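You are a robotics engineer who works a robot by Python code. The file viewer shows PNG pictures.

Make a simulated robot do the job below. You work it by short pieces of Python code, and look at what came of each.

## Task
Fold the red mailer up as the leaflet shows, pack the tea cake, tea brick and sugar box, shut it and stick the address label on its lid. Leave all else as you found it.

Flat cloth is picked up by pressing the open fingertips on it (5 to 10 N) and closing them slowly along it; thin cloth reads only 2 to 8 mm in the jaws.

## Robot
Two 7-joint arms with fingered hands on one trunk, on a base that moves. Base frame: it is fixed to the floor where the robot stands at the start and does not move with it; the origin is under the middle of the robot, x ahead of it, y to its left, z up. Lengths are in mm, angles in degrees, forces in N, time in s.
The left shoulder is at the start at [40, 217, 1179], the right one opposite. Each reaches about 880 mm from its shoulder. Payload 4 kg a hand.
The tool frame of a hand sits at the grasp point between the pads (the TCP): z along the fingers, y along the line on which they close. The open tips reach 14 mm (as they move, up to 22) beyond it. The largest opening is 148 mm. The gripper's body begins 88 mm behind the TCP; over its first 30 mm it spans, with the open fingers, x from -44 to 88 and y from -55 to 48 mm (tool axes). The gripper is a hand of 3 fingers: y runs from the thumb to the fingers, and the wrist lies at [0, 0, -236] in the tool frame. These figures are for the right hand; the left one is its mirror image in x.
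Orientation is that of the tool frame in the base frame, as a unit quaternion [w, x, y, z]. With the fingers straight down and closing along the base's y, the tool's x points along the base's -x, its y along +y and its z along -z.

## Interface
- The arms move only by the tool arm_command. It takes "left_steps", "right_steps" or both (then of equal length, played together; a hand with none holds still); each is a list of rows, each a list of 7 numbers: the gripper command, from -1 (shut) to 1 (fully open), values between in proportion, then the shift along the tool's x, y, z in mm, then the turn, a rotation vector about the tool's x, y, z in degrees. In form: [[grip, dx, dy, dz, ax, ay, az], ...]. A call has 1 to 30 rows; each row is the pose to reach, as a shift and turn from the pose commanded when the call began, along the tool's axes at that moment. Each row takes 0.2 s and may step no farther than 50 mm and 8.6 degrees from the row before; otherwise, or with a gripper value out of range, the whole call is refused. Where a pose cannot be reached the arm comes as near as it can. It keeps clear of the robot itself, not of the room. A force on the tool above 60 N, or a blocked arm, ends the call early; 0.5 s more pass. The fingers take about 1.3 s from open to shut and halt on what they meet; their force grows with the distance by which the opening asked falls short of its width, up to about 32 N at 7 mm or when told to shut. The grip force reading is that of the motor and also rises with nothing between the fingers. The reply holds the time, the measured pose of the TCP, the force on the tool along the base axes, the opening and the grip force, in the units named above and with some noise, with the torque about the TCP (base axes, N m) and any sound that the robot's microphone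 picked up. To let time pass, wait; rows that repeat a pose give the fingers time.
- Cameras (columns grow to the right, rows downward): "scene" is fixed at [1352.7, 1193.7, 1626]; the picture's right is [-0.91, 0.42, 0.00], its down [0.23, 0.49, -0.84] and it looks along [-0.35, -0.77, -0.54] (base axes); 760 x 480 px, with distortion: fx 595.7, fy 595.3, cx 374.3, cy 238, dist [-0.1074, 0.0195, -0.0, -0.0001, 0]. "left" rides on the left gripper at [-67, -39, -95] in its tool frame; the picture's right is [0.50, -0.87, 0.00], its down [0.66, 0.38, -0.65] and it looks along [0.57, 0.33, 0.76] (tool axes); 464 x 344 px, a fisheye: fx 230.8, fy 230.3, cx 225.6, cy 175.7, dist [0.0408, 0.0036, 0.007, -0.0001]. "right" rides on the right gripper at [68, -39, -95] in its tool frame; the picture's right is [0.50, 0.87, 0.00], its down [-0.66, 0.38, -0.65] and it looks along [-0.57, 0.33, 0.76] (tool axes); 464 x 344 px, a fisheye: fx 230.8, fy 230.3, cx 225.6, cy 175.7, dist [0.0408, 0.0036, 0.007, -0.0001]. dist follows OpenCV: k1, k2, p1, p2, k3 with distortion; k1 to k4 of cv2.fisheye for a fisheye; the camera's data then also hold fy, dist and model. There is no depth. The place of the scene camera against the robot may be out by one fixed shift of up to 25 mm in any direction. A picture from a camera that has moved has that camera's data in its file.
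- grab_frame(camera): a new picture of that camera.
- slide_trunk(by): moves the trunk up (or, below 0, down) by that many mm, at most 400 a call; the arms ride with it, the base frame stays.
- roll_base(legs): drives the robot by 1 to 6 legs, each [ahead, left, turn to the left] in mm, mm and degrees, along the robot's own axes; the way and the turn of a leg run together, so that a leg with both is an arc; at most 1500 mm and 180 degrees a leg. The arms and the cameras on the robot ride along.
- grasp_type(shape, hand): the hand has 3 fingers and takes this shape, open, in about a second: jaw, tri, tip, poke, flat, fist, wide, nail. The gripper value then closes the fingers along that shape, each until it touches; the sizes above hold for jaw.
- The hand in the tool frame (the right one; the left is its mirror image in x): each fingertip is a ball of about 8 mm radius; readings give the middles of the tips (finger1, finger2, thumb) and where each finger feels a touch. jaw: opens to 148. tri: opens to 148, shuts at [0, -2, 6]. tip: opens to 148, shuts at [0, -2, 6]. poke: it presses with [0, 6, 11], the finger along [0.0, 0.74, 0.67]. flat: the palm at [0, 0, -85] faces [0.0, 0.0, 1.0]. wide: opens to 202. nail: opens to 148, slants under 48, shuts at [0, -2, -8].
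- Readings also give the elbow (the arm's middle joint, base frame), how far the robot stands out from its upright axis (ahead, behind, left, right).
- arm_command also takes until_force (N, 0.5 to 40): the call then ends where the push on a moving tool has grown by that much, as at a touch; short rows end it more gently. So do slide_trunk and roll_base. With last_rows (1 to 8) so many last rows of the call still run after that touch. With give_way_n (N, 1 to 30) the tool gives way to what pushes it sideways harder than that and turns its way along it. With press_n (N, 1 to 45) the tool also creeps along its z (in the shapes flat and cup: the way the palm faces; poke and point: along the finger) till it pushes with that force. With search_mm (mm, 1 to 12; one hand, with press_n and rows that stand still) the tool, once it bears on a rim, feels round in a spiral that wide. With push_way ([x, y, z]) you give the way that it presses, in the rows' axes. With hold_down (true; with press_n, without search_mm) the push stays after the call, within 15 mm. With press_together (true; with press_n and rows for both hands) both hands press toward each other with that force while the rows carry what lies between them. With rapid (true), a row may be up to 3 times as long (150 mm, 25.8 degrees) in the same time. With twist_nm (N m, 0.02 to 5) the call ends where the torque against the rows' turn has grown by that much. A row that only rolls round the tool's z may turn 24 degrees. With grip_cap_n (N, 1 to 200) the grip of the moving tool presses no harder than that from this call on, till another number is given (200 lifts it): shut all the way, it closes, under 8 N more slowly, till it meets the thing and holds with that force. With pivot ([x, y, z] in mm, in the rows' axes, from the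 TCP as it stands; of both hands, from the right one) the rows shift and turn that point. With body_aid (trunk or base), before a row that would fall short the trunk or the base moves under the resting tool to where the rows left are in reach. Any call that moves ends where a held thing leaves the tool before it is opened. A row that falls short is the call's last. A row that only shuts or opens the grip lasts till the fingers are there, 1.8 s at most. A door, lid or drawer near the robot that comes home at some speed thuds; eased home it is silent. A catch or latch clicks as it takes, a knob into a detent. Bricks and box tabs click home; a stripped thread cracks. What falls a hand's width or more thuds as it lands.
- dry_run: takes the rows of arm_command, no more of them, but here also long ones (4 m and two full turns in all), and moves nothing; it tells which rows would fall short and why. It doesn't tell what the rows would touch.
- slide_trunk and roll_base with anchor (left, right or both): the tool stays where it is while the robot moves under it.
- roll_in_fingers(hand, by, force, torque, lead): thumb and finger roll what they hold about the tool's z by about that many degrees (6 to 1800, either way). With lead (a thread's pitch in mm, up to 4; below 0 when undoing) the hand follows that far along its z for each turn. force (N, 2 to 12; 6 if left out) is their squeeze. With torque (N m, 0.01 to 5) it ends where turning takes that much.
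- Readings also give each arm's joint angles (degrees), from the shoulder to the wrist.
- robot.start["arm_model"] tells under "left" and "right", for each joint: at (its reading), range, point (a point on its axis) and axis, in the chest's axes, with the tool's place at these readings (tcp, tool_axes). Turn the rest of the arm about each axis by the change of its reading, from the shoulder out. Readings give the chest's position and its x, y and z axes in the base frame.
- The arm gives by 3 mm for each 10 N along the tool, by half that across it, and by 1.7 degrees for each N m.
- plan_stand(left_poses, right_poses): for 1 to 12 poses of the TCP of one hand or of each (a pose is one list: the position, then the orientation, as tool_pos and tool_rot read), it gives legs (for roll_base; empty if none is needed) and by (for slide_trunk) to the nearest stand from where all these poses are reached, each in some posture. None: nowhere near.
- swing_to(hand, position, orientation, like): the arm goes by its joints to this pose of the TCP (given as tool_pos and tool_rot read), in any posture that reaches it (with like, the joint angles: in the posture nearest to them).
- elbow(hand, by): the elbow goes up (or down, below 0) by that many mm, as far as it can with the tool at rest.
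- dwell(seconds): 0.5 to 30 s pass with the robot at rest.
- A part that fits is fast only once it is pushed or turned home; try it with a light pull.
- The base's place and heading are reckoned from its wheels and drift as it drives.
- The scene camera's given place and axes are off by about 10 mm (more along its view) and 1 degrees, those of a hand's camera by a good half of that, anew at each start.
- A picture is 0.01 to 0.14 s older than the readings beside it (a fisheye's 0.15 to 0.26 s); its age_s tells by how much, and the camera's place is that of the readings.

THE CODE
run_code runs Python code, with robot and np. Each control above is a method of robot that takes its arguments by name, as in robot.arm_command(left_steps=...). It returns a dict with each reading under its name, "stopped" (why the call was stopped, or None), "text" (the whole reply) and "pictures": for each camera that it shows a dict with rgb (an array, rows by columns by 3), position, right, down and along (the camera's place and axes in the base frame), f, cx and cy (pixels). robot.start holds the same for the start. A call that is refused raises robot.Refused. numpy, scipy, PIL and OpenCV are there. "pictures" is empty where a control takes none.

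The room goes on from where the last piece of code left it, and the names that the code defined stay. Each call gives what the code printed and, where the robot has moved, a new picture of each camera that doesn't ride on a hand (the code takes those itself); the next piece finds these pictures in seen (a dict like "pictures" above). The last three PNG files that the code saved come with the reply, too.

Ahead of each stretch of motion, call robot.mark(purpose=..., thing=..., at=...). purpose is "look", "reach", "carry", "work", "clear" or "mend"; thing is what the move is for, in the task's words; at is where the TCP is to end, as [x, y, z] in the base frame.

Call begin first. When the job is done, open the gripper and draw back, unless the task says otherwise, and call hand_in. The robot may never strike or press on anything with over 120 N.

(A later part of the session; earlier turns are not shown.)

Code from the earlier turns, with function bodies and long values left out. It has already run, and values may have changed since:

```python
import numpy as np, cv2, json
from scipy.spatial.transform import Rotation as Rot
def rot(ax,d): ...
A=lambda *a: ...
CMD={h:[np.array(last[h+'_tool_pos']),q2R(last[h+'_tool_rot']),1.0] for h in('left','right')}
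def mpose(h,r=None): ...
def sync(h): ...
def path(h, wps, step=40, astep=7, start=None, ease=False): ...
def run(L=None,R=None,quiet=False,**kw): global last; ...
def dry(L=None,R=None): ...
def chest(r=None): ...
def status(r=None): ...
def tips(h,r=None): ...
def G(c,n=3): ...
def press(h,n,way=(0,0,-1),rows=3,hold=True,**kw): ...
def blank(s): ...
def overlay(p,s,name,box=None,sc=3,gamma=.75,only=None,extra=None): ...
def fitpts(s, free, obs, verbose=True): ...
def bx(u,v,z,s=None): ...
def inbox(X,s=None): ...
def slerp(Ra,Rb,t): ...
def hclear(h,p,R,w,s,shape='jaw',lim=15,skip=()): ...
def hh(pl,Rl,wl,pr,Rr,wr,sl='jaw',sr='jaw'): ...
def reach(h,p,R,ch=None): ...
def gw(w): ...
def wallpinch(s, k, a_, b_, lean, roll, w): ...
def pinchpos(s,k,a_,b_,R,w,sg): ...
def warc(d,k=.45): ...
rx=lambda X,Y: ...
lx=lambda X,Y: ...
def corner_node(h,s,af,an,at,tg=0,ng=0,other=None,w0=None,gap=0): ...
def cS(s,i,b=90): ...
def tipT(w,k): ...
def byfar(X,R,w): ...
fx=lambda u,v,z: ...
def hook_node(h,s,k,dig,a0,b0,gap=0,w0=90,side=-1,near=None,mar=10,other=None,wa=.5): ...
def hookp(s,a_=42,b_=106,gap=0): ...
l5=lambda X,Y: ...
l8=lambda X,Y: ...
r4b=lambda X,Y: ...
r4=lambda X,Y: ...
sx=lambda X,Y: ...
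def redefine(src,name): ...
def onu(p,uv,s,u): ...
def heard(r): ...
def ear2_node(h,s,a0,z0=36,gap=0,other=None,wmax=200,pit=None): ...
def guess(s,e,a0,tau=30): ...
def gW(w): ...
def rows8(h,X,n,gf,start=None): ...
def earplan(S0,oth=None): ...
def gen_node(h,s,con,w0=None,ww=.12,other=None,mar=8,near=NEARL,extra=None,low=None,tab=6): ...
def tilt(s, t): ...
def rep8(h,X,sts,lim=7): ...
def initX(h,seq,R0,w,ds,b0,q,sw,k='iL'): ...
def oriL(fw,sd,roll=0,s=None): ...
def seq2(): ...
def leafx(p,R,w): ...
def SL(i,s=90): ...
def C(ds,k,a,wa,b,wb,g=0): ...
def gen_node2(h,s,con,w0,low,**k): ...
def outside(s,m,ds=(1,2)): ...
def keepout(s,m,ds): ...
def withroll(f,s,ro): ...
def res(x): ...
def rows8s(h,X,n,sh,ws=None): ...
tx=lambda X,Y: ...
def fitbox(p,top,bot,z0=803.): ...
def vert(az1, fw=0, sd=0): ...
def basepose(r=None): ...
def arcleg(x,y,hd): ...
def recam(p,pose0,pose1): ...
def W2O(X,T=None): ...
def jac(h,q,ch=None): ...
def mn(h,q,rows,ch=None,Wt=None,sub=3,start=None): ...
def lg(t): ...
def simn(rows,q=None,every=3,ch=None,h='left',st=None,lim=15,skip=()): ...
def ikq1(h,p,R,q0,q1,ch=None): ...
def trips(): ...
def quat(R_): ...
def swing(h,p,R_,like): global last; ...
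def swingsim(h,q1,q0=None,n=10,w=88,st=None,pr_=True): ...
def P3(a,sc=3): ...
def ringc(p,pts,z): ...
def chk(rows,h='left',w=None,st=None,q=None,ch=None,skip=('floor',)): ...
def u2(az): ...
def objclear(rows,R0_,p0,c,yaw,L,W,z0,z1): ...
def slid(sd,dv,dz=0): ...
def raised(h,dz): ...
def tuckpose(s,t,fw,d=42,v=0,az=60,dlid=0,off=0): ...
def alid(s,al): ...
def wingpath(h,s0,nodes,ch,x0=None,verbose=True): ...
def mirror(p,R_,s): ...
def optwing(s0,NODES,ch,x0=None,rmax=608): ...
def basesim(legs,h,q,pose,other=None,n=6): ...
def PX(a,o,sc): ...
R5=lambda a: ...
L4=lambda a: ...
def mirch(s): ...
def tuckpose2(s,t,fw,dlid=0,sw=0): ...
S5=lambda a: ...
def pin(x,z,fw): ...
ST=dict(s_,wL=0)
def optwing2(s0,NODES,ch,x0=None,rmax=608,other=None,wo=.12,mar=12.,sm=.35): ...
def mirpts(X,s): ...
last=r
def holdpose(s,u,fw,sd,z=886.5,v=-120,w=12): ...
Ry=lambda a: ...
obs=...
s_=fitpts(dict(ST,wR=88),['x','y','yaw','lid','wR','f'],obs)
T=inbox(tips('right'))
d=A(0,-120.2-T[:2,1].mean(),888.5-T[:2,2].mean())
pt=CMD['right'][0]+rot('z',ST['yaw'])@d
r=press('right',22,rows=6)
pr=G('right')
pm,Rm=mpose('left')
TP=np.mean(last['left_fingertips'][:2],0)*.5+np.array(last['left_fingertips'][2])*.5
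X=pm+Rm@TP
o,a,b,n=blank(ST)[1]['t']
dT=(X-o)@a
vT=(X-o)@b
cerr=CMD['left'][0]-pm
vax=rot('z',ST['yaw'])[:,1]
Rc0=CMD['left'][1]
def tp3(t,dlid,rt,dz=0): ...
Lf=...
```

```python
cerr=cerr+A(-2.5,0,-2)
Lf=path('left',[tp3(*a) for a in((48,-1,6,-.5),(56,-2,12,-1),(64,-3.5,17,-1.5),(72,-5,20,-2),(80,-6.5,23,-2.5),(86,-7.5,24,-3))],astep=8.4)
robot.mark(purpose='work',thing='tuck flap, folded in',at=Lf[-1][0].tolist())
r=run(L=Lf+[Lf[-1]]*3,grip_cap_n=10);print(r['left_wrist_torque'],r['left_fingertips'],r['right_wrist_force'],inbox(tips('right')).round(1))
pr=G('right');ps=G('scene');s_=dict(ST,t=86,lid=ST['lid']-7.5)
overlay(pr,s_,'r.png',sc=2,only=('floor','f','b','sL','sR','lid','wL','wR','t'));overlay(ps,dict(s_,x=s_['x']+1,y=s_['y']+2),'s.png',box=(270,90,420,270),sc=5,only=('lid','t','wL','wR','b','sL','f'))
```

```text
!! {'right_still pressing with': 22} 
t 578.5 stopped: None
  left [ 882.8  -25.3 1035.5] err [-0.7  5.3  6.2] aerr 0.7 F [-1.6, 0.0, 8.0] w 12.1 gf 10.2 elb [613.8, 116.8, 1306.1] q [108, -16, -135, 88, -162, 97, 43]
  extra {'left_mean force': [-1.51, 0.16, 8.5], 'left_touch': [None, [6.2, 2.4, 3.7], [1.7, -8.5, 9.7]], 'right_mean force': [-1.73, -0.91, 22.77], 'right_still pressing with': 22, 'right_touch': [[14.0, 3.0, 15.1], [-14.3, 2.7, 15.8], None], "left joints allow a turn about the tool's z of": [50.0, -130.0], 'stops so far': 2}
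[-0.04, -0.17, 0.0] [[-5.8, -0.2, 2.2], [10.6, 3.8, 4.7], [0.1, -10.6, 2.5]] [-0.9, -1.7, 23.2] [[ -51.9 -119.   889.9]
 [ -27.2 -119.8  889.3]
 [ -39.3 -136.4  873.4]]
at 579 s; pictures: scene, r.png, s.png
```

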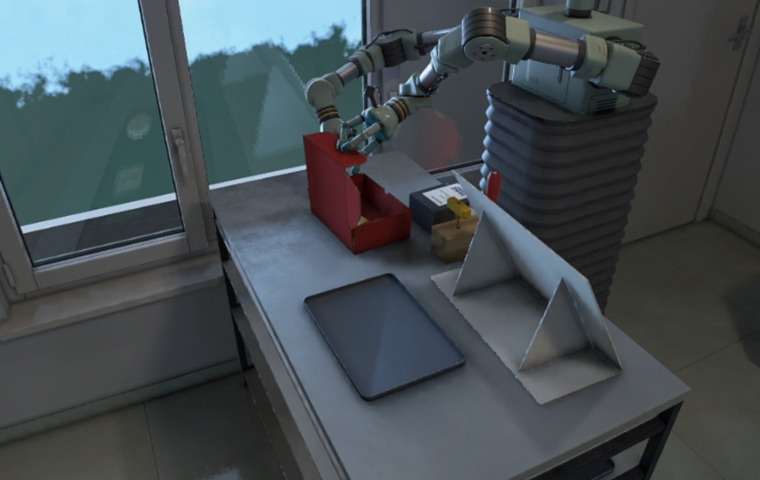

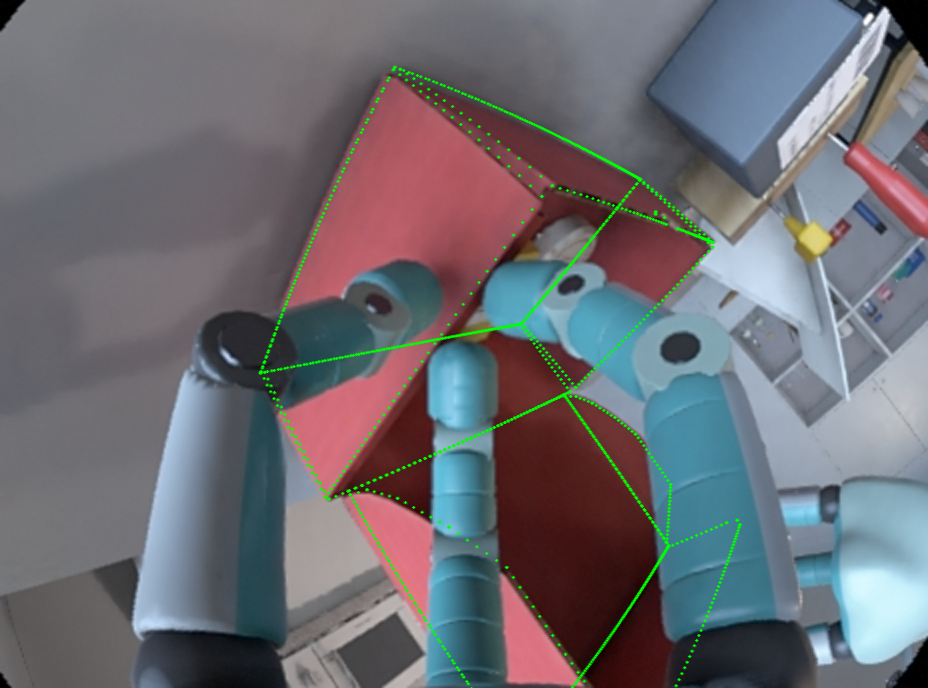

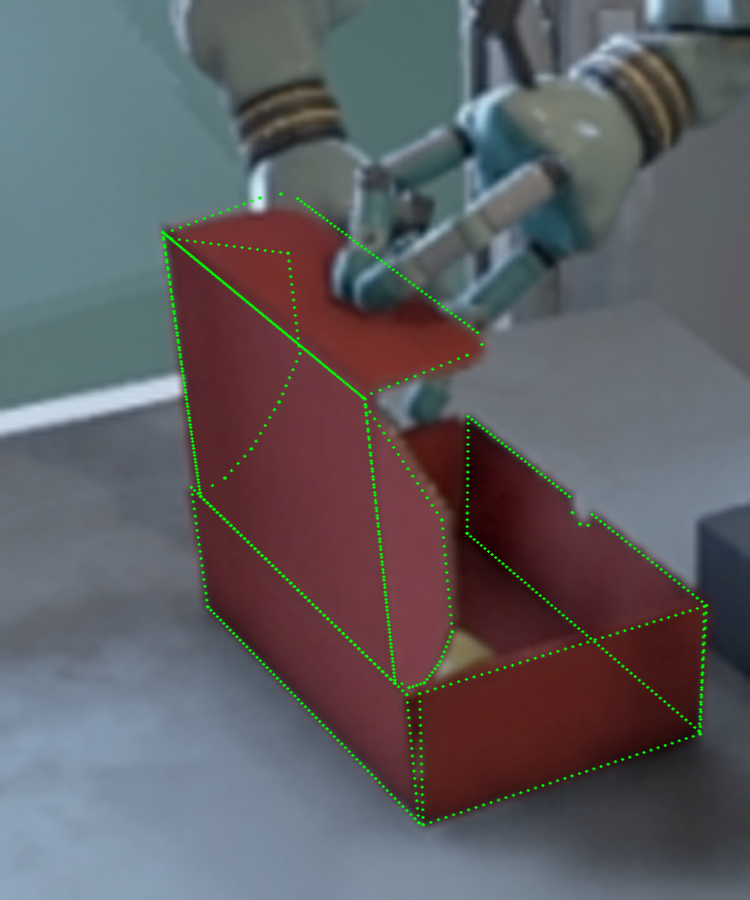

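```python
S2=dict(ST,t=46,wL=0,lid=7);al=180-S2['b']-S2['lid']
NOL=[(-3,al,56,76,(8,22),13,16,125,72),(16,al-4,55,77,(8,22),13,17,134,72),(36,al-6,53,79,(10,22),13,19,146,72),(54,al-6,51,80,(10,20),13,21,156,72),(72,al-4,50,82,(7,14),12,23,163,72),(92,al-2,49,84,(2,6),11,27,170,72),(112,al,50,85,(0,1),9,34,174,72),(132,al,48,86,(0,0),9,42,176,56),(152,al,46,86,(0,0),9,48,176,38),(168,al,45,86,(0,0),9,50,176,22)]
PLO,SLO,xlo=optwing2(S2,NOL,chest(),rmax=612,wwt=1.5)
Lr=path('left',[tp3(*a) for a in((76,-6,21,-1),(64,-3.5,16,1),(54,-1.5,11,3),(46,0,6,4.5))],astep=8.4)
pR,RR,_=Lr[-1]
Lr+=path('left',[(None,None,gw(44),1),(pR-RR[:,2]*22,RR,gw(50),1),(pR-RR[:,2]*52+A(0,5,4),RR,gw(56),1)],start=Lr[-1])
p0,R0_,w0=PLO[0];pre=p0-R0_[:,2]*55+A(10,8,0)
La=path('left',[(bx(25,120,1125),slerp(RR,R0_,.5),gw(72)),(bx(85,180,1085),slerp(RR,R0_,.9),gw(72)),(pre,R0_,None),(p0+A(5,1,0),R0_,None,2)],start=Lr[-1],step=36,astep=8.2)
wc,q=chk(Lr[:4],skip=('floor','t','lid'));wc,q=chk(Lr[5:]+La,q=q,st=S2)
Lw=path('left',[(p,R_,gw(w),2) for p,R_,w in PLO[1:]],start=La[-1],step=14);wc,q=chk(Lw,q=q,st=S2,skip=('floor','wL','lid'))
```

```text
(-3, 86.50961622042098) [127. 142. 985.] w72 fw15 sd27 A s116 v101 g25 C s104 v151 g82 B d58 s79 g8 612 {'wL': (0, 'f1.1')}
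(16, 82.50961622042098) [105. 144. 978.] w72 fw9 sd26 A s110 v102 g16 C s86 v157 g63 B d55 s78 g3 612 {'wL': (0, 'f1.1')}
(36, 80.50961622042098) [ 88. 143. 971.] w72 fw7 sd26 A s105 v101 g11 C s75 v162 g43 B d52 s79 g0 604 {'wL': (0, 'tip1')}
(54, 80.50961622042098) [ 79. 140. 966.] w72 fw7 sd26 A s102 v99 g10 C s69 v165 g28 B d50 s80 g-0 596 {'lid': (10, 'tip0'), 'wL': (0, 'tip1')}
(72, 82.50961622042098) [ 74. 131. 966.] w72 fw6 sd26 A s102 v92 g7 C s68 v159 g17 B d49 s83 g-0 598 {'lid': (7, 'tip0'), 'wL': (0, 'tip1')}
(92, 84.50961622042098) [ 72. 119. 967.] w72 fw4 sd29 A s104 v81 g6 C s67 v148 g9 B d48 s85 g-0 604 {'lid': (6, 'tip0'), 'wL': (0, 'tip1')}
(112, 86.50961622042098) [ 71. 102. 970.] w72 fw2 sd35 A s110 v67 g3 C s66 v129 g3 B d53 s89 g0 613 {'lid': (3, 'tip0'), 'wL': (0, 'tip1')}
(132, 86.50961622042098) [ 73.  88. 971.] w56 fw2 sd42 A s110 v61 g1 C s69 v108 g1 B d48 s90 g-0 613 {'lid': (1, 'tip2'), 'wL': (0, 'tip1')}
(152, 86.50961622042098) [ 77.  79. 973.] w38 fw3 sd46 A s109 v59 g1 C s75 v91 g0 B d45 s92 g-0 612 {'lid': (0, 'tip2'), 'wL': (0, 'tip1')}
(168, 86.50961622042098) [ 80.  74. 975.] w23 fw4 sd48 A s107 v58 g1 C s82 v81 g-0 B d44 s94 g-1 612 {'lid': (0, 'tip2'), 'wL': (-1, 'tip1')}
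4 rows {'jl': (6, 0)} end q [111, -10, -122, 82, -141, 89, 22] [ 611.  148. 1331.]
17 rows {'t': (6, 0), 'jl': (13, 0), 'reach': (13, 16), 'wL': (7, 16), 'lid': (16, 16)} end q [85, 15, -84, 45, -101, 73, 22] [ 629.  300. 1190.]
19 rows {'leaf': (6, 18), 't': (-3, 4), 'jl': (37, 12), 'reach': (15, 0)} end q [75, 15, -71, 48, -91, 73, 65] [ 620.  302. 1135.]
at 579 s; pictures: none, as the robot has not moved
```

```python
robot.mark(purpose='clear',thing='tuck flap',at=Lr[-1][0].tolist())
r=run(L=Lr,grip_cap_n=16,quiet=True)
robot.mark(purpose='reach',thing='left lid wing',at=p0.tolist())
r=run(L=La);status();print(r['right_wrist_force'])
pl=G('left');overlay(pl,S2,'l.png',sc=3,only=('floor','f','b','sL','sR','rL','lid','wL','wR','t'))
ps=G('scene');overlay(ps,dict(S2,x=S2['x']+1,y=S2['y']+2),'s.png',box=(270,90,420,270),sc=5,only=('lid','t','wL','wR','b','sL','f'))
```

```text
!! {'right_still pressing with': 22} 
  !! {'right_still pressing with': 22} 
t 585.7 stopped: None
  left [955.4  98.8 984.4] err [-2.9  3.4 -0.4] aerr 0.2 F [0.7, 0.3, 0.2] w 71.0 gf 0.0 elb [629.4, 319.5, 1190.9] q [85, 18, -85, 51, -102, 72, 26]
  extra {'right_still pressing with': 22, 'right_touch': [[14.3, 3.1, 15.0], [-15.1, 3.0, 14.4], None], "left joints allow a turn about the tool's z of": [190.0, -150.0], 'stops so far': 2}
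left {'sd': 172, 'T': 208, 'leaf': 61, 'disp': 247, 'ymin': 89}
right {'sd': 417, 'T': 345, 'leaf': 437, 'disp': 214, 'ymin': -500}
[-3.2, -2.6, 23.5]
at 586 s; pictures: scene, l.png, s.png
```

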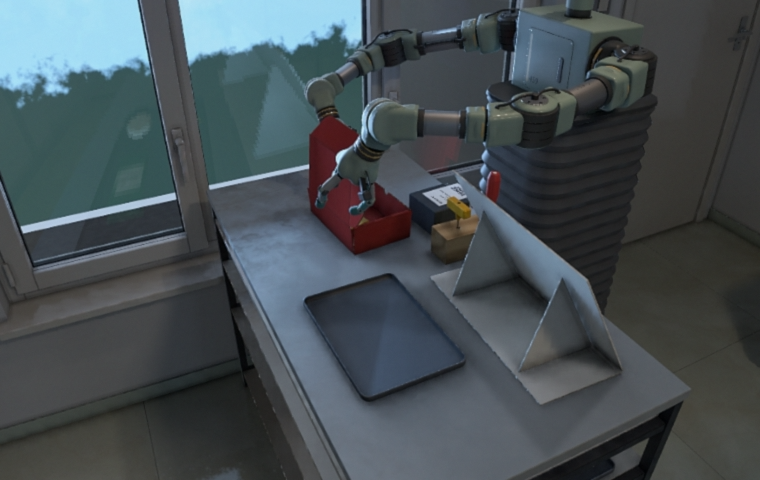

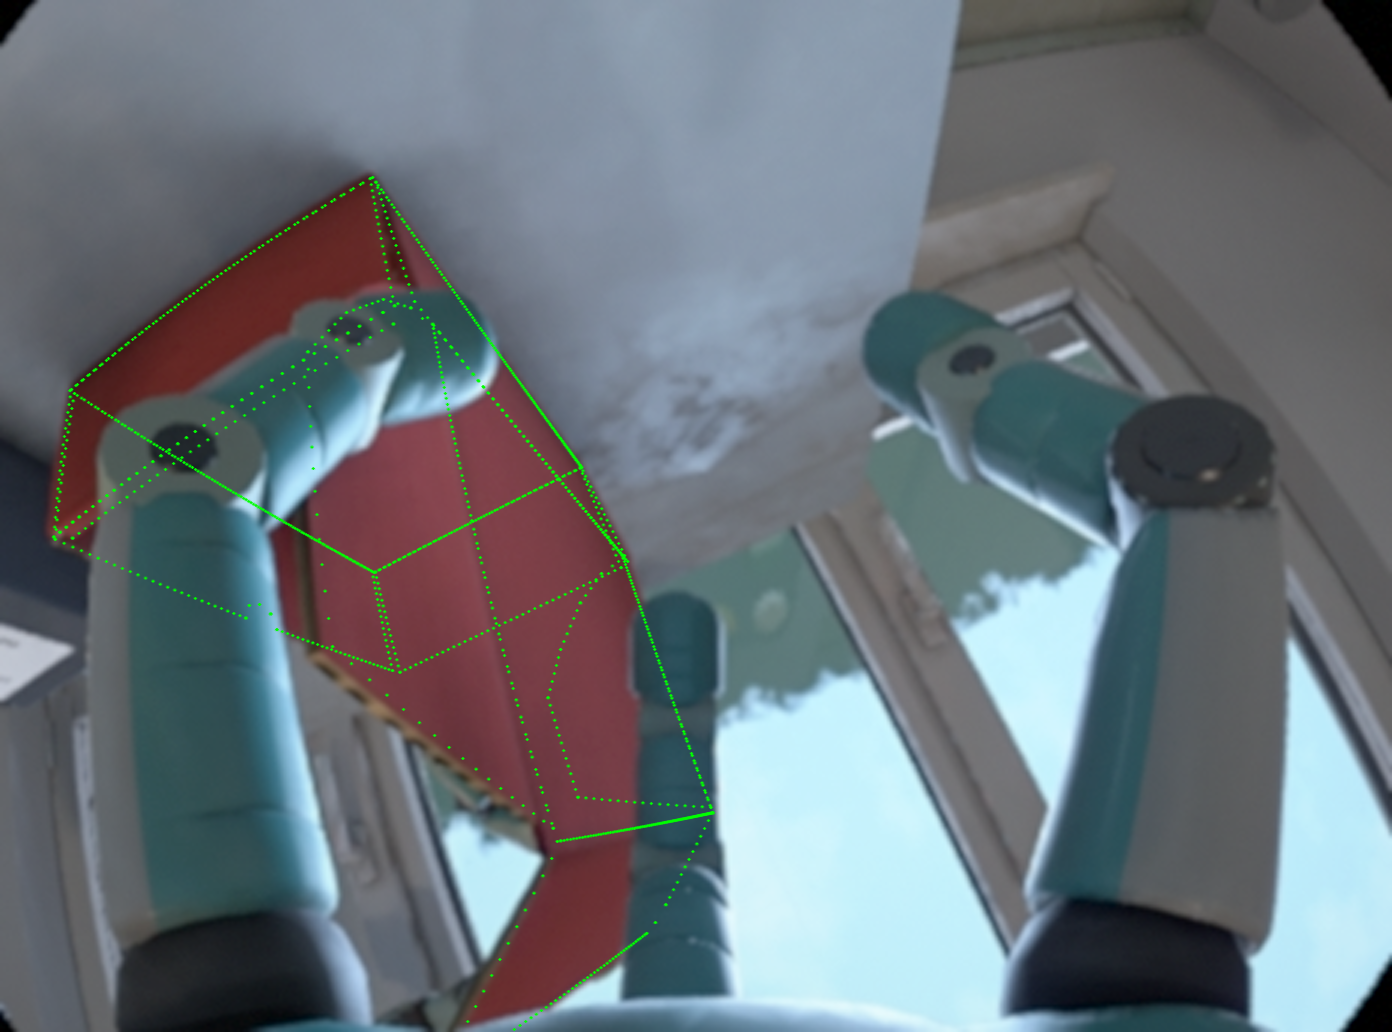

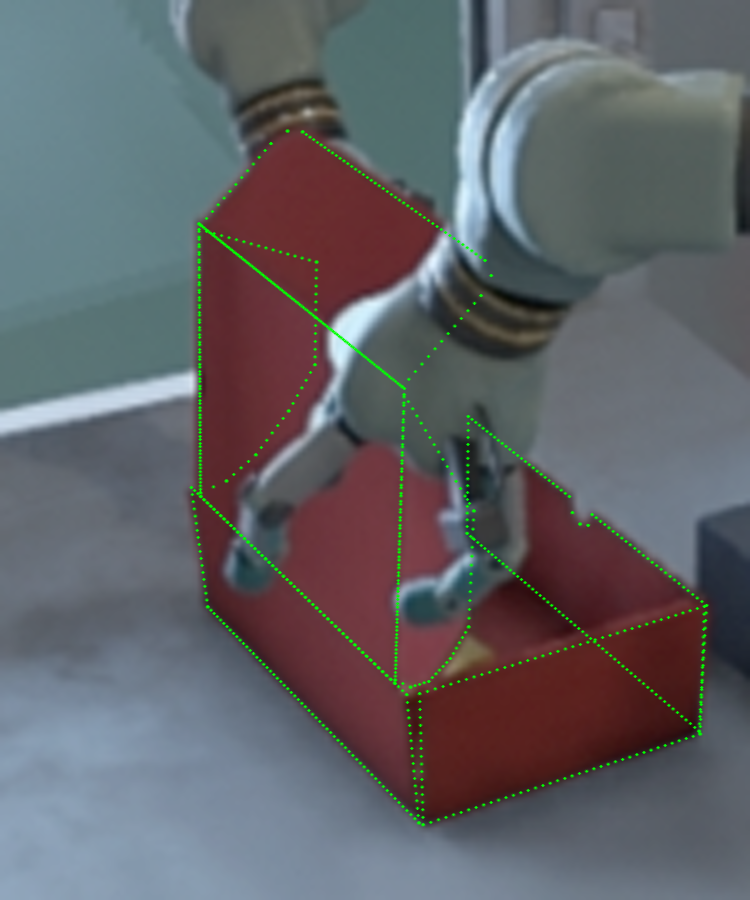

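```python
r=robot.elbow(hand='left',by=30);last=r;heard(r);sync('left');print(r['left_elbow'],CMD['left'][0])
offL=A(0,1,0)
Lw=path('left',[(p+offL,R_,gw(72),2) for p,R_,w in PLO[1:7]],step=14)
Lq=path('left',[(p+offL,R_,gw(w),3) for p,R_,w in PLO[7:]],start=Lw[-1],step=14)
wc,q=chk(Lw+Lq,st=S2,skip=('floor','wL','lid','t'))
if wc.get('leaf',(50,))[0]>=18:
    robot.mark(purpose='work',thing='left lid wing, folded in',at=PLO[-1][0].tolist())
    r=run(L=Lw+[Lw[-1]]*2);print(r['left_fingertips'],r['right_wrist_force'])
    pl=G('left');overlay(pl,dict(S2,wL=112),'l.png',sc=3,only=('floor','f','b','sL','sR','rL','lid','wL','wR','t'))
```

```text
!! {'right_still pressing with': 22} 
[629.9, 319.2, 1217.0] [955.4  98.  984.1]
21 rows {'leaf': (19, 20), 'jl': (38, 11), 'reach': (20, 0)} end q [81, 17, -88, 50, -71, 65, 64] [ 627.  313. 1162.]
  !! {'right_still pressing with': 22} 
t 590.5 stopped: None
  left [904.4  50.5 972.6] err [2.9 1.2 3. ] aerr 0.3 F [-0.2, 1.9, 0.0] w 71.8 gf 0.0 elb [629.5, 308.4, 1197.4] q [88, 16, -97, 51, -78, 73, 68]
  extra {'left_mean force': [-0.22, 1.68, -0.24], 'left_touch': [[-36.7, 27.8, 14.8], None, None], 'right_mean force': [1.38, -2.03, 20.95], 'right_still pressing with': 22, 'right_touch': [[14.8, 2.2, 15.4], [-16.4, 4.7, 16.7], None], "left joints allow a turn about the tool's z of": [240.0, -110.0], 'stops so far': 2}
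[[-38.3, 24.0, 6.0], [37.6, 21.3, 5.5], [-0.4, -43.4, 6.9]] [2.2, -1.7, 22.2]
at 590 s; pictures: scene, l.png
```

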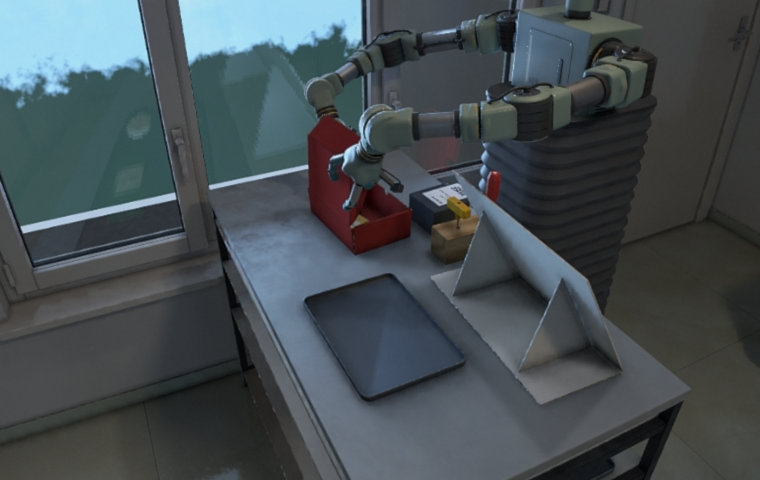

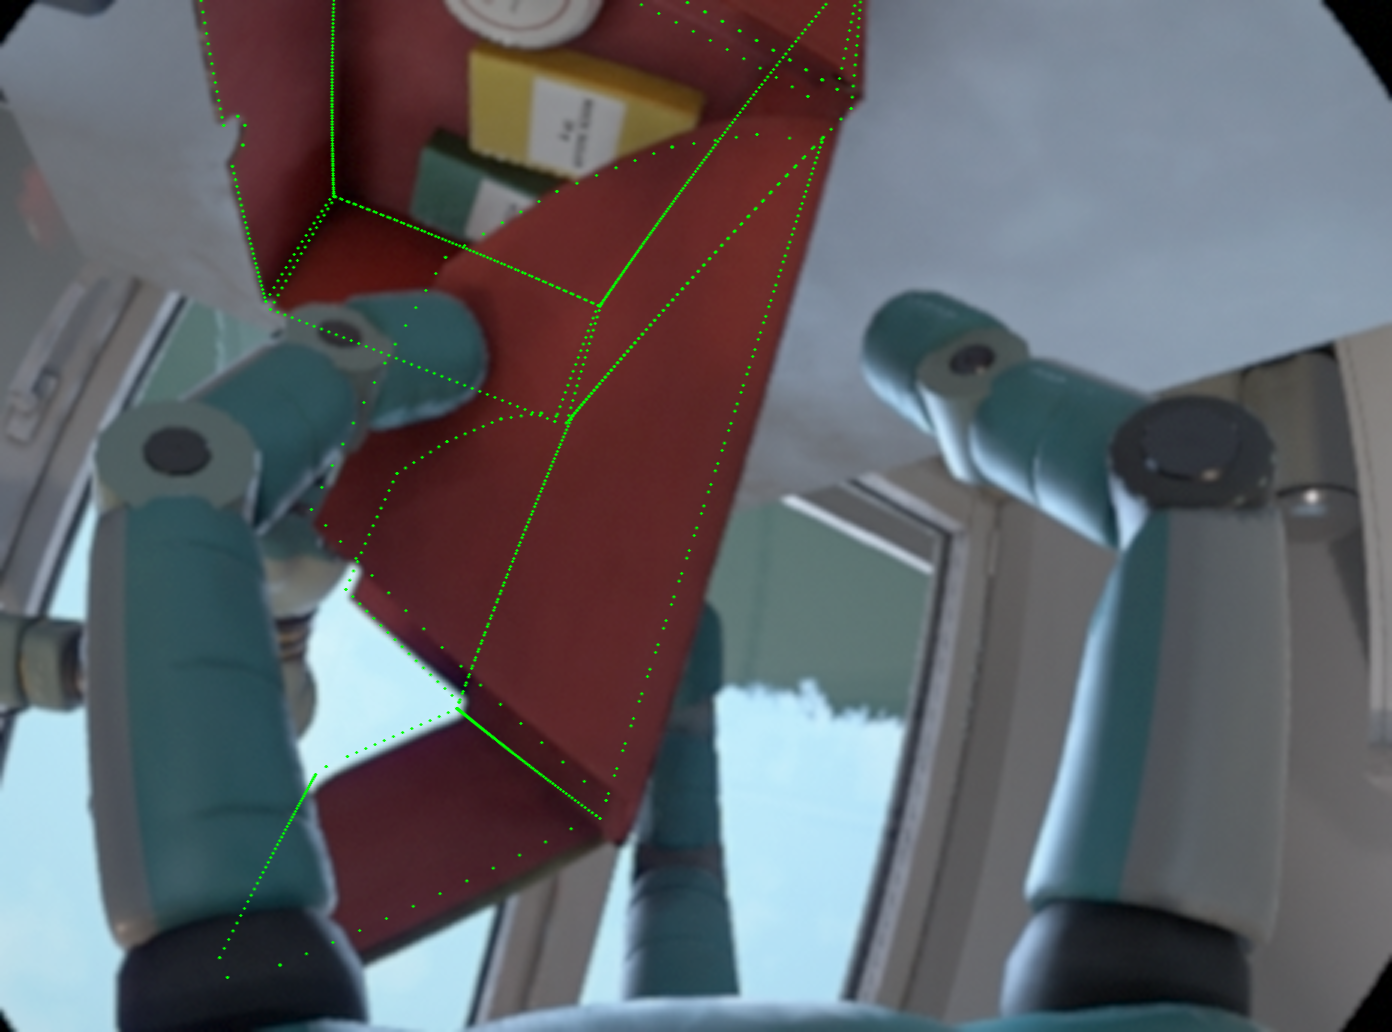

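```python
r=run(L=Lq+[Lq[-1]]*3,grip_cap_n=16);print(r['left_fingertips'],r['right_wrist_force']);status()
o,a,b,n=blank(S2)[1]['lid'];print([[round((t_-o)@a),round((t_-o)@b),round((t_-o)@n,1)] for t_ in tips('left')])
pl=G('left');overlay(pl,dict(S2,wL=176),'l.png',sc=2,only=('floor','f','b','sL','sR','rL','lid','wL','wR','t'))
```

```text
!! {'right_still pressing with': 22} 
t 594.5 stopped: None
  left [914.3  24.9 978.3] err [0.9 2.6 2.9] aerr 0.4 F [-0.8, 1.3, 0.9] w 23.6 gf 2.9 elb [628.2, 320.0, 1164.7] q [82, 18, -88, 52, -72, 64, 66]
  extra {'left_mean force': [-0.12, 0.33, -0.13], 'left_touch': [[-10.2, 7.3, 7.4], [8.0, 11.1, 5.0], None], 'right_mean force': [0.54, -1.78, 20.53], 'right_still pressing with': 22, 'right_touch': [[15.1, 2.6, 15.7], [-14.1, 2.4, 13.2], None], "left joints allow a turn about the tool's z of": [230.0, -110.0], 'stops so far': 2}
[[-15.8, 8.9, 4.5], [13.4, 7.1, 5.6], [-0.4, -18.1, 5.4]] [0.2, -1.1, 20.7]
left {'sd': 155, 'T': 151, 'leaf': 23, 'disp': 172, 'ymin': 46}
right {'sd': 416, 'T': 345, 'leaf': 437, 'disp': 213, 'ymin': -499}
[[98, 73, np.float64(15.9)], [107, 65, np.float64(-10.6)], [86, 84, np.float64(-10.5)]]
at 595 s; pictures: scene, l.png
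```

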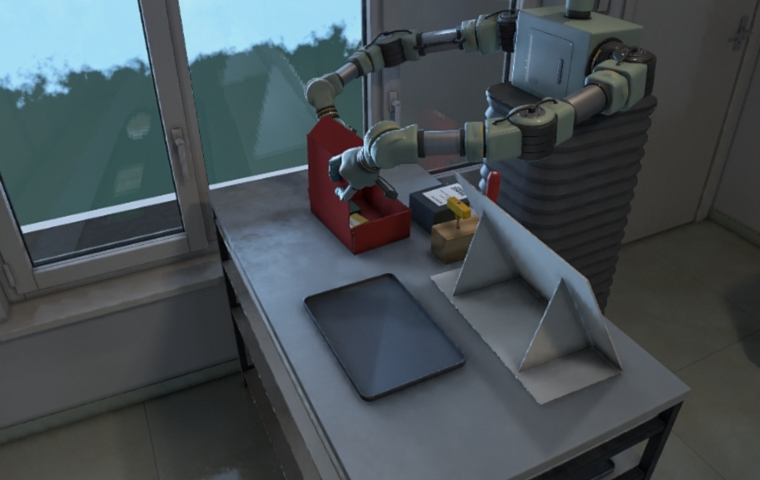

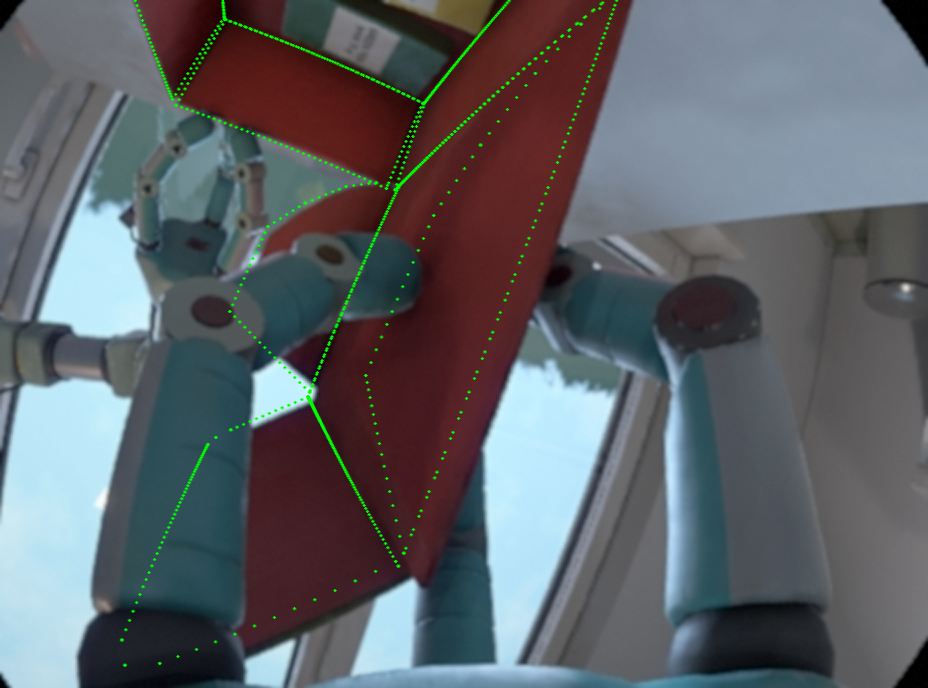

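```python
r=run(L=path('left',[(None,None,gw(4),1),(None,None,None,1),(None,None,None,1)]),grip_cap_n=16);print(r['left_fingertips'])
o,a,b,n=blank(S2)[1]['lid'];print([[round((t_-o)@a),round((t_-o)@b),round((t_-o)@n,1)] for t_ in tips('left')])
S3=dict(S2,wL=91,wR=91)
def closepose(s0,al_,t,d,fw,w=80,gap=0,v=0):
    s=alid(dict(s0,t=t),al_);o,a,b,n=blank(s)[1]['t'];R_=rot('z',s['yaw'])@vert(180,fw)
    return o+a*d+b*v-n*(10.2+gap)-R_@tipT(w,1),R_,s
CL=[(86.5,46,46,24),(78,54,46,25),(68,62,46,26),(57,71,45,27),(46,81,45,29),(36,91,44,31),(28,97,43,32),(23,98,42,32),(19,97,40,30)]
for c in CL:
    p,R_,s=closepose(S3,*c);tt=blank(s)[0]['t'][3]
    print(c,inbox(p).round(),'tip',inbox(p+R_@tipT(80,1)).round(),'tuck tip',inbox(tt).round()[[0,2]],reach('left',p,R_),hclear('left',p,R_,80,s,lim=20),hh(p,R_,80,*mpose('right'),15)[0])
print(inbox(blank(S3)[0]['f'][1]))
```

```text
!! {'right_still pressing with': 22} 
t 596.0 stopped: None
  left [915.   24.1 977.1] err [1.6 1.8 1.7] aerr 0.3 F [-0.3, -0.9, -0.6] w 18.8 gf 13.7 elb [623.5, 320.3, 1164.9] q [82, 18, -88, 51, -72, 64, 66]
  extra {'left_mean force': [0.11, -0.85, 0.03], 'left_touch': [[-8.3, 5.3, 5.4], [2.0, 2.8, 0.1], [-4.6, -8.7, 1.7]], 'right_mean force': [-0.05, -1.43, 21.25], 'right_still pressing with': 22, 'right_touch': [[14.9, 2.9, 14.3], [-13.1, 3.6, 15.6], None], "left joints allow a turn about the tool's z of": [230.0, -110.0], 'stops so far': 2}
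[[-13.5, 6.7, 4.7], [7.2, 0.8, 1.3], [0.5, -10.2, 3.5]]
[[96, 73, np.float64(12.3)], [102, 73, np.float64(-8.6)], [91, 80, np.float64(-8.0)]]
(86.5, 46, 46, 24) [  89.    0. 1093.] tip [  48.    0. 1067.] tuck tip [  25. 1074.] 635 {'t': (0, 'tip1')} 181
(78, 54, 46, 25) [  57.    0. 1081.] tip [  16.    0. 1055.] tuck tip [  -8. 1054.] 604 {'t': (0, 'tip1')} 167
(68, 62, 46, 26) [  24.    0. 1060.] tip [ -16.    0. 1034.] tuck tip [ -39. 1026.] 572 {'t': (0, 'tip1')} 151
(57, 71, 45, 27) [  -4.    0. 1032.] tip [ -44.    0. 1004.] tuck tip [-64. 989.] 545 {'t': (0, 'tip1')} 126
(46, 81, 45, 29) [-24.   0. 998.] tip [-63.   0. 970.] tuck tip [-76. 948.] 523 {'lid': (17, 'tip0'), 't': (0, 'tip1')} 102
(36, 91, 44, 31) [-34.   0. 967.] tip [-72.   0. 937.] tuck tip [-77. 911.] 512 {'lid': (12, 'tip0'), 't': (0, 'tip1')} 87
(28, 97, 43, 32) [-37.   0. 943.] tip [-74.   0. 912.] tuck tip [-74. 885.] 510 {'lid': (8, 'tip0'), 't': (0, 'tip1')} 77
(23, 98, 42, 32) [-39.   0. 930.] tip [-76.   0. 899.] tuck tip [-73. 871.] 511 {'f': (18, 'tip1'), 'lid': (6, 'tip0'), 't': (0, 'tip1')} 72
(19, 97, 40, 30) [-39.   0. 919.] tip [-77.  -0. 890.] tuck tip [-73. 860.] 517 {'f': (10, 'tip1'), 'lid': (3, 'tip0'), 't': (0, 'tip1')} 68
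[ -82.9 -120.5  875.7]
at 596 s; pictures: scene
```

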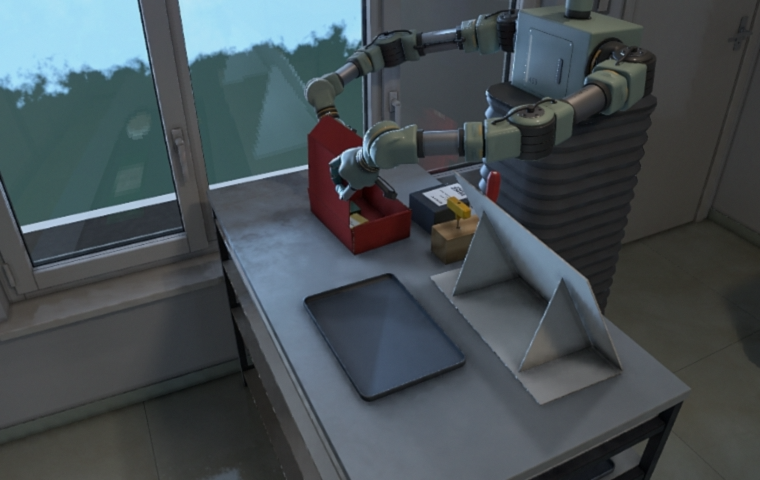

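```python
def closepose(s0,al_,t,d,fw,sd=0,w=80,gap=0,v=0):
    s=alid(dict(s0,t=t),al_);o,a,b,n=blank(s)[1]['t'];R_=rot('z',s['yaw'])@vert(180,fw,sd)
    return o+a*d+b*v-n*(10.2+gap)-R_@tipT(w,1),R_,s
CL=[(86.5,46,55,26,11),(78,54,53,27,9),(68,62,51,27,7),(57,71,49,28,5),(46,81,46,29,3),(36,91,44,31,1),(28,97,42,32,0),(23,98,41,32,0),(19,97,40,30,0)]
for c in CL[:3]:
    p,R_,s=closepose(S3,*c);print(c,reach('left',p,R_),hclear('left',p,R_,80,s,lim=20))
Lr=path('left',[(PLO[i][0]+offL+A(1,0,0),PLO[i][1],gw(w),2) for i,w in((8,40),(7,58),(6,72))]+[(PLO[5][0]+offL+A(1,5,0),PLO[5][1],gw(74),1)],step=25)
p5,R5_,_=Lr[-1];pc0,Rc0_,_=closepose(S3,*CL[0],gap=14)
La=path('left',[(p5-R5_[:,2]*40+A(-2,4,0),rot('y',-3)@R5_,gw(78)),(bx(68,160,1075),slerp(R5_,Rc0_,.4),gw(80)),(bx(72,100,1125),slerp(R5_,Rc0_,.8),gw(80)),(pc0+A(-6,14,14),Rc0_,gw(80)),(pc0,Rc0_,gw(80))],start=Lr[-1],step=32,astep=8)
q=mn('left',np.array(last['left_joint angles']),Lr[:-1])[-1][0];wc,q=chk(Lr[-1:]+La,q=q,st=S3)
Lc=path('left',[(*closepose(S3,*c)[:2],gw(80)) for c in CL],start=La[-1],step=20);chk(Lc,q=q,skip=('floor','t','lid','wL','wR'))
```

```text
(86.5, 46, 55, 26, 11) 599 {'t': (0, 'tip1')}
(78, 54, 53, 27, 9) 571 {'t': (0, 'tip1')}
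(68, 62, 51, 27, 7) 547 {'t': (0, 'tip1')}
13 rows {'lid': (2, 2), 'wL': (3, 2), 't': (4, 2), 'jl': (18, 12), 'reach': (22, 12)} end q [109, -5, -110, 50, -100, 75, 101] [ 622.  176. 1321.]
16 rows {'jl': (13, 14), 'reach': (31, 0), 'f': (10, 15)} end q [102, -9, -125, 85, -126, 71, 149] [ 629.  153. 1273.]
at 596 s; pictures: none, as the robot has not moved
```

```python
La=path('left',[(p5-R5_[:,2]*38+A(3,6,0),rot('y',-1)@R5_,gw(78)),(bx(78,172,1045),slerp(R5_,Rc0_,.25),gw(80)),(bx(78,150,1100),slerp(R5_,Rc0_,.55),gw(80)),(bx(74,90,1128),slerp(R5_,Rc0_,.85),gw(80)),(pc0+A(-6,14,14),Rc0_,gw(80)),(pc0,Rc0_,gw(80))],start=Lr[-1],step=34,astep=8)
q=mn('left',np.array(last['left_joint angles']),Lr[:-1])[-1][0];wc,q=chk(Lr[-1:]+La,q=q,st=S3)
if wc['reach'][0]>=3 and min(v[0] for k,v in wc.items() if k!='reach')>=5:
    robot.mark(purpose='reach',thing='tuck flap, to close the lid',at=pc0.tolist())
    r=run(L=Lr+La);print(r['right_wrist_force']);status()
    pl=G('left');pr=G('right');ps=G('scene')
    overlay(pl,S3,'l.png',sc=3,only=('floor','f','b','sL','sR','rL','lid','wL','wR','t'));overlay(pr,S3,'r.png',sc=3,only=('floor','f','b','sL','sR','rL','lid','wL','wR','t'))
    overlay(ps,dict(S3,x=S3['x']+1,y=S3['y']+2),'s.png',box=(270,90,420,270),sc=5,only=('lid','t','wL','wR','b','sL','f'))
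```

```text
13 rows {'lid': (4, 0), 'wL': (5, 0), 't': (8, 1), 'jl': (18, 12), 'reach': (22, 12)} end q [109, -5, -110, 50, -100, 75, 101] [ 622.  176. 1321.]
at 596 s; pictures: none, as the robot has not moved
```

```python
robot.mark(purpose='reach',thing='tuck flap, to close the lid',at=pc0.tolist())
r=run(L=Lr+La);print(r['right_wrist_force']);status()
pl=G('left');pr=G('right');ps=G('scene')
ON=('floor','f','b','sL','sR','rL','lid','wL','wR','t')
overlay(pl,S3,'l.png',sc=3,only=ON);overlay(pr,S3,'r.png',sc=3,only=ON)
overlay(ps,dict(S3,x=S3['x']+1,y=S3['y']+2),'s.png',box=(270,90,420,270),sc=5,only=('lid','t','wL','wR','b','sL','f'))
```

```text
!! {'right_still pressing with': 22} 
t 601.6 stopped: None
  left [ 933.4  -44.9 1113.4] err [2.6 0.9 3.4] aerr 0.1 F [-0.3, 0.5, -0.6] w 79.2 gf 0.1 elb [620.3, 176.8, 1326.5] q [110, -5, -111, 50, -97, 75, 100]
  extra {'right_still pressing with': 22, 'right_touch': [[14.2, 2.9, 15.0], [-13.8, 3.8, 14.9], None], "left joints allow a turn about the tool's z of": [270.0, -70.0], 'stops so far': 2}
[-3.4, -2.8, 23.4]
left {'sd': 240, 'T': 271, 'leaf': 211, 'disp': 300, 'ymin': -84}
right {'sd': 417, 'T': 345, 'leaf': 438, 'disp': 213, 'ymin': -501}
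at 602 s; pictures: scene, l.png, r.png, s.png
```

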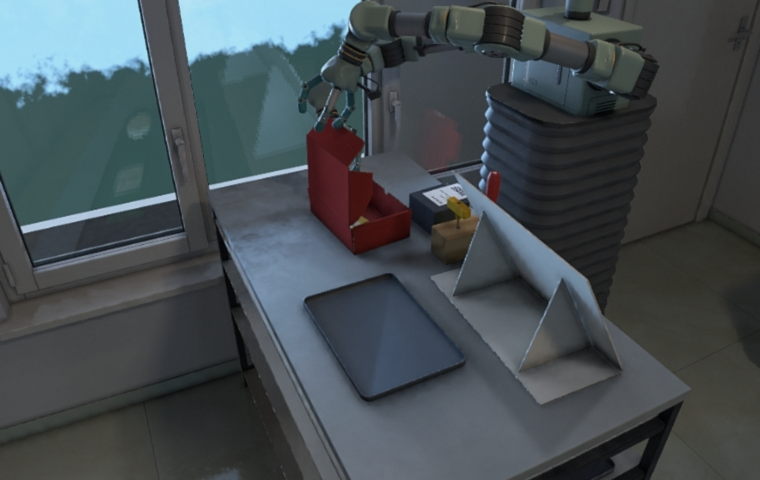

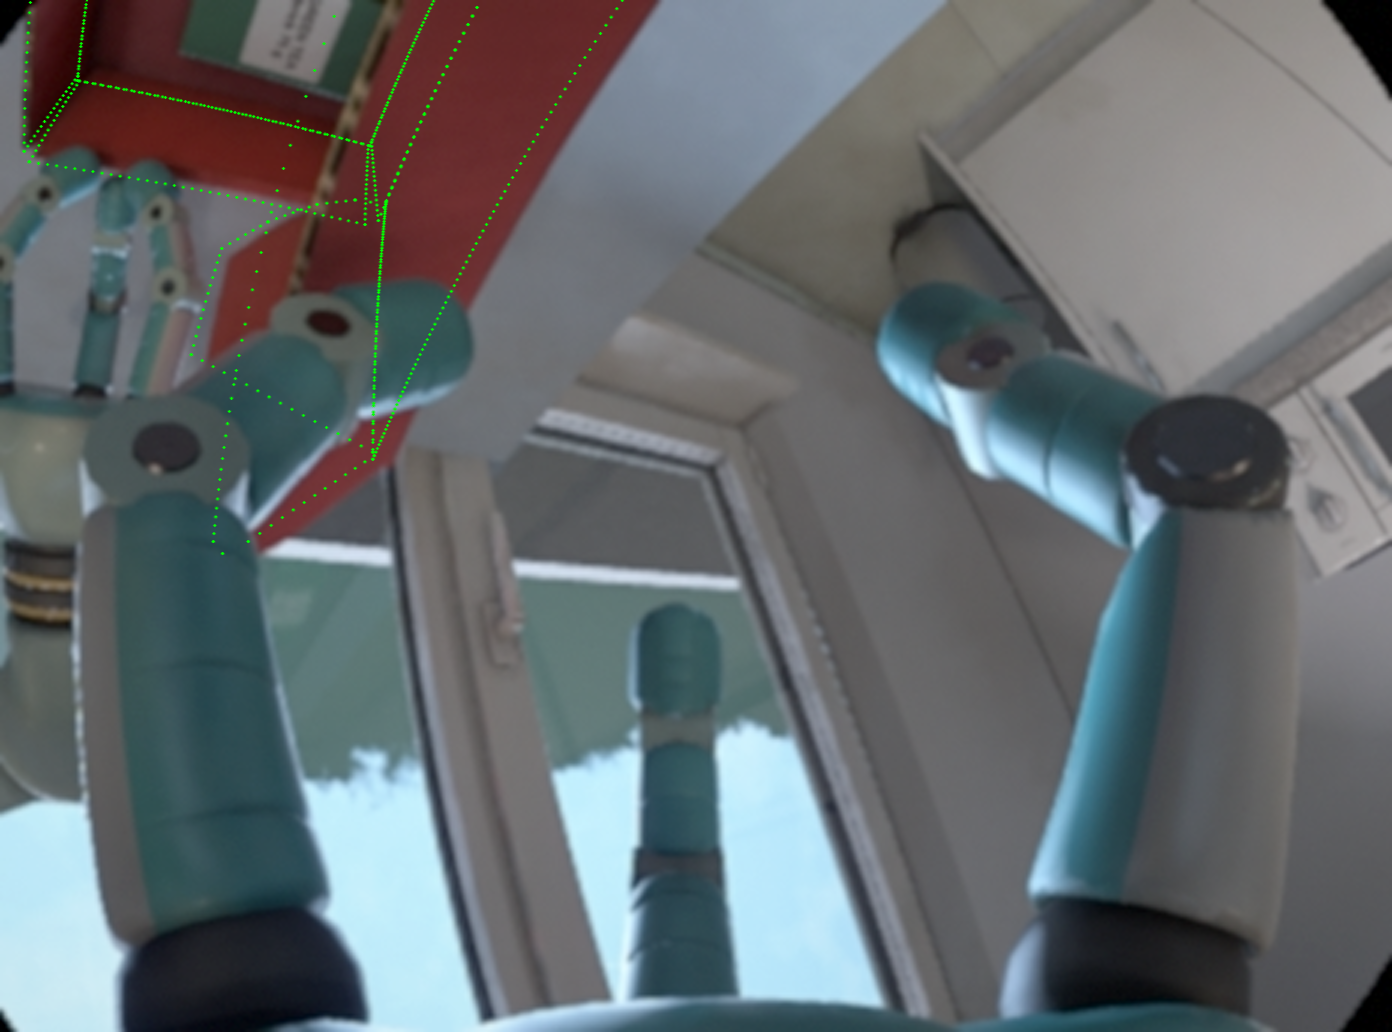

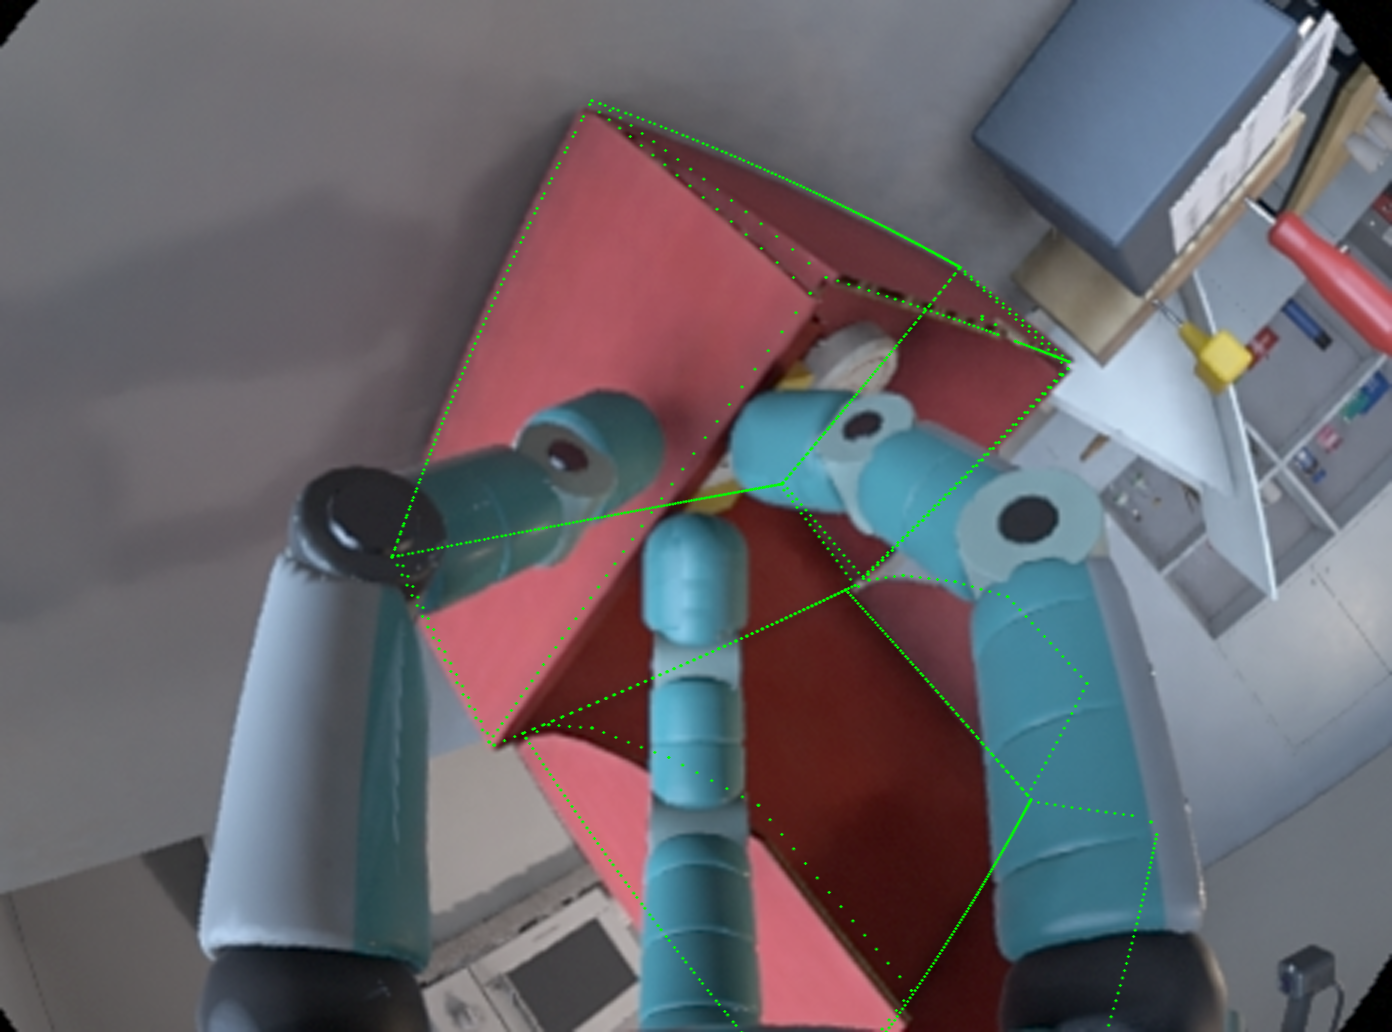

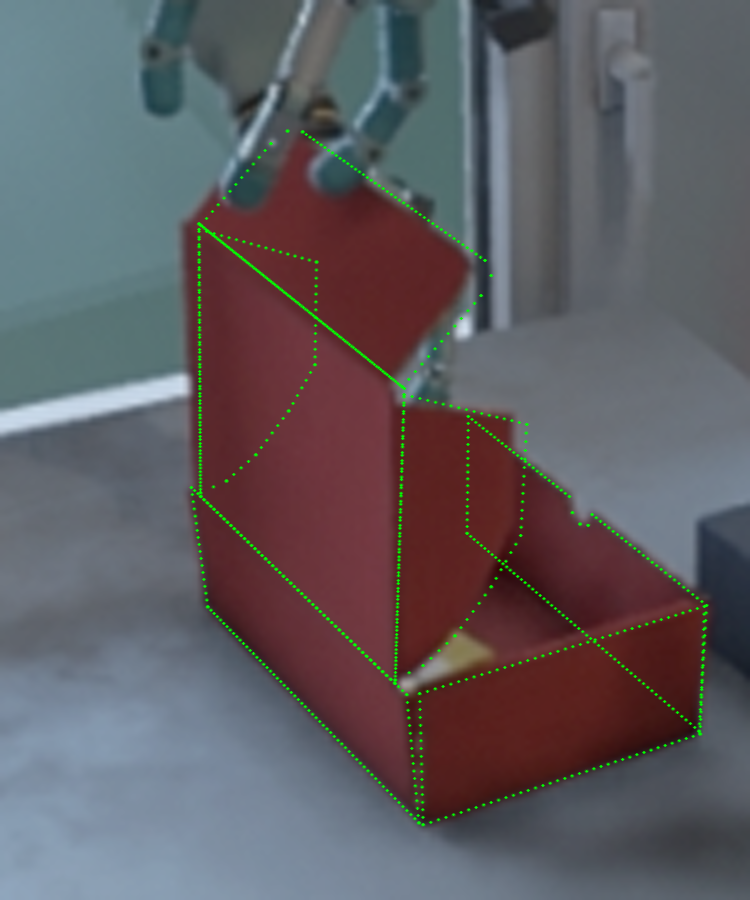

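```python
psw=recam(ps,(A(1,2,0),np.eye(3)),(A(0,0,0),np.eye(3)))
obs=[(pl,'t',('e',3),P3((343,108))),(pl,'t',('e',3),P3((300,258))),(pl,'lid',('e',1),P3((552,138))),(pl,'lid',('e',1),P3((630,25))),(pl,'wR',4,P3((228,262))),
(psw,'wL',5,S5((513,413))),(psw,'lid',2,S5((394,386))),(psw,'lid',1,S5((185,223))),(psw,'t',('e',3),S5((430,230))),(psw,'wL',('e',4),S5((511,480))),(pr,'wL',('e',1),P3((915,584)))]
s_=fitpts(dict(S3,lid=4.5),['lid','t','wL','wR'],obs)
S3.update({k:s_[k] for k in('lid','t','wL','wR')});a0=180-S3['b']-S3['lid']
CL[0]=(a0,S3['t'],54,26,11);CL[1]=(80,54,52,27,9);CL[2]=(69,62,50,27,7)
offc=A(-1.5,-1,-2)
Lc=path('left',[(closepose(S3,*c)[0]+offc,closepose(S3,*c)[1],gw(80)) for c in CL[:4]],step=16);print(len(Lc))
```

```text
{'lid': 5.4, 't': 45.8, 'wL': 97.3, 'wR': 86.7} res [-0.8  1.1 -1.1  0.2 -1.6 -0.1 -0.4  0.5  0.3  0.8  1.1  0.4  0.3  0.3  2.2]
10
at 602 s; pictures: none, as the robot has not moved
```

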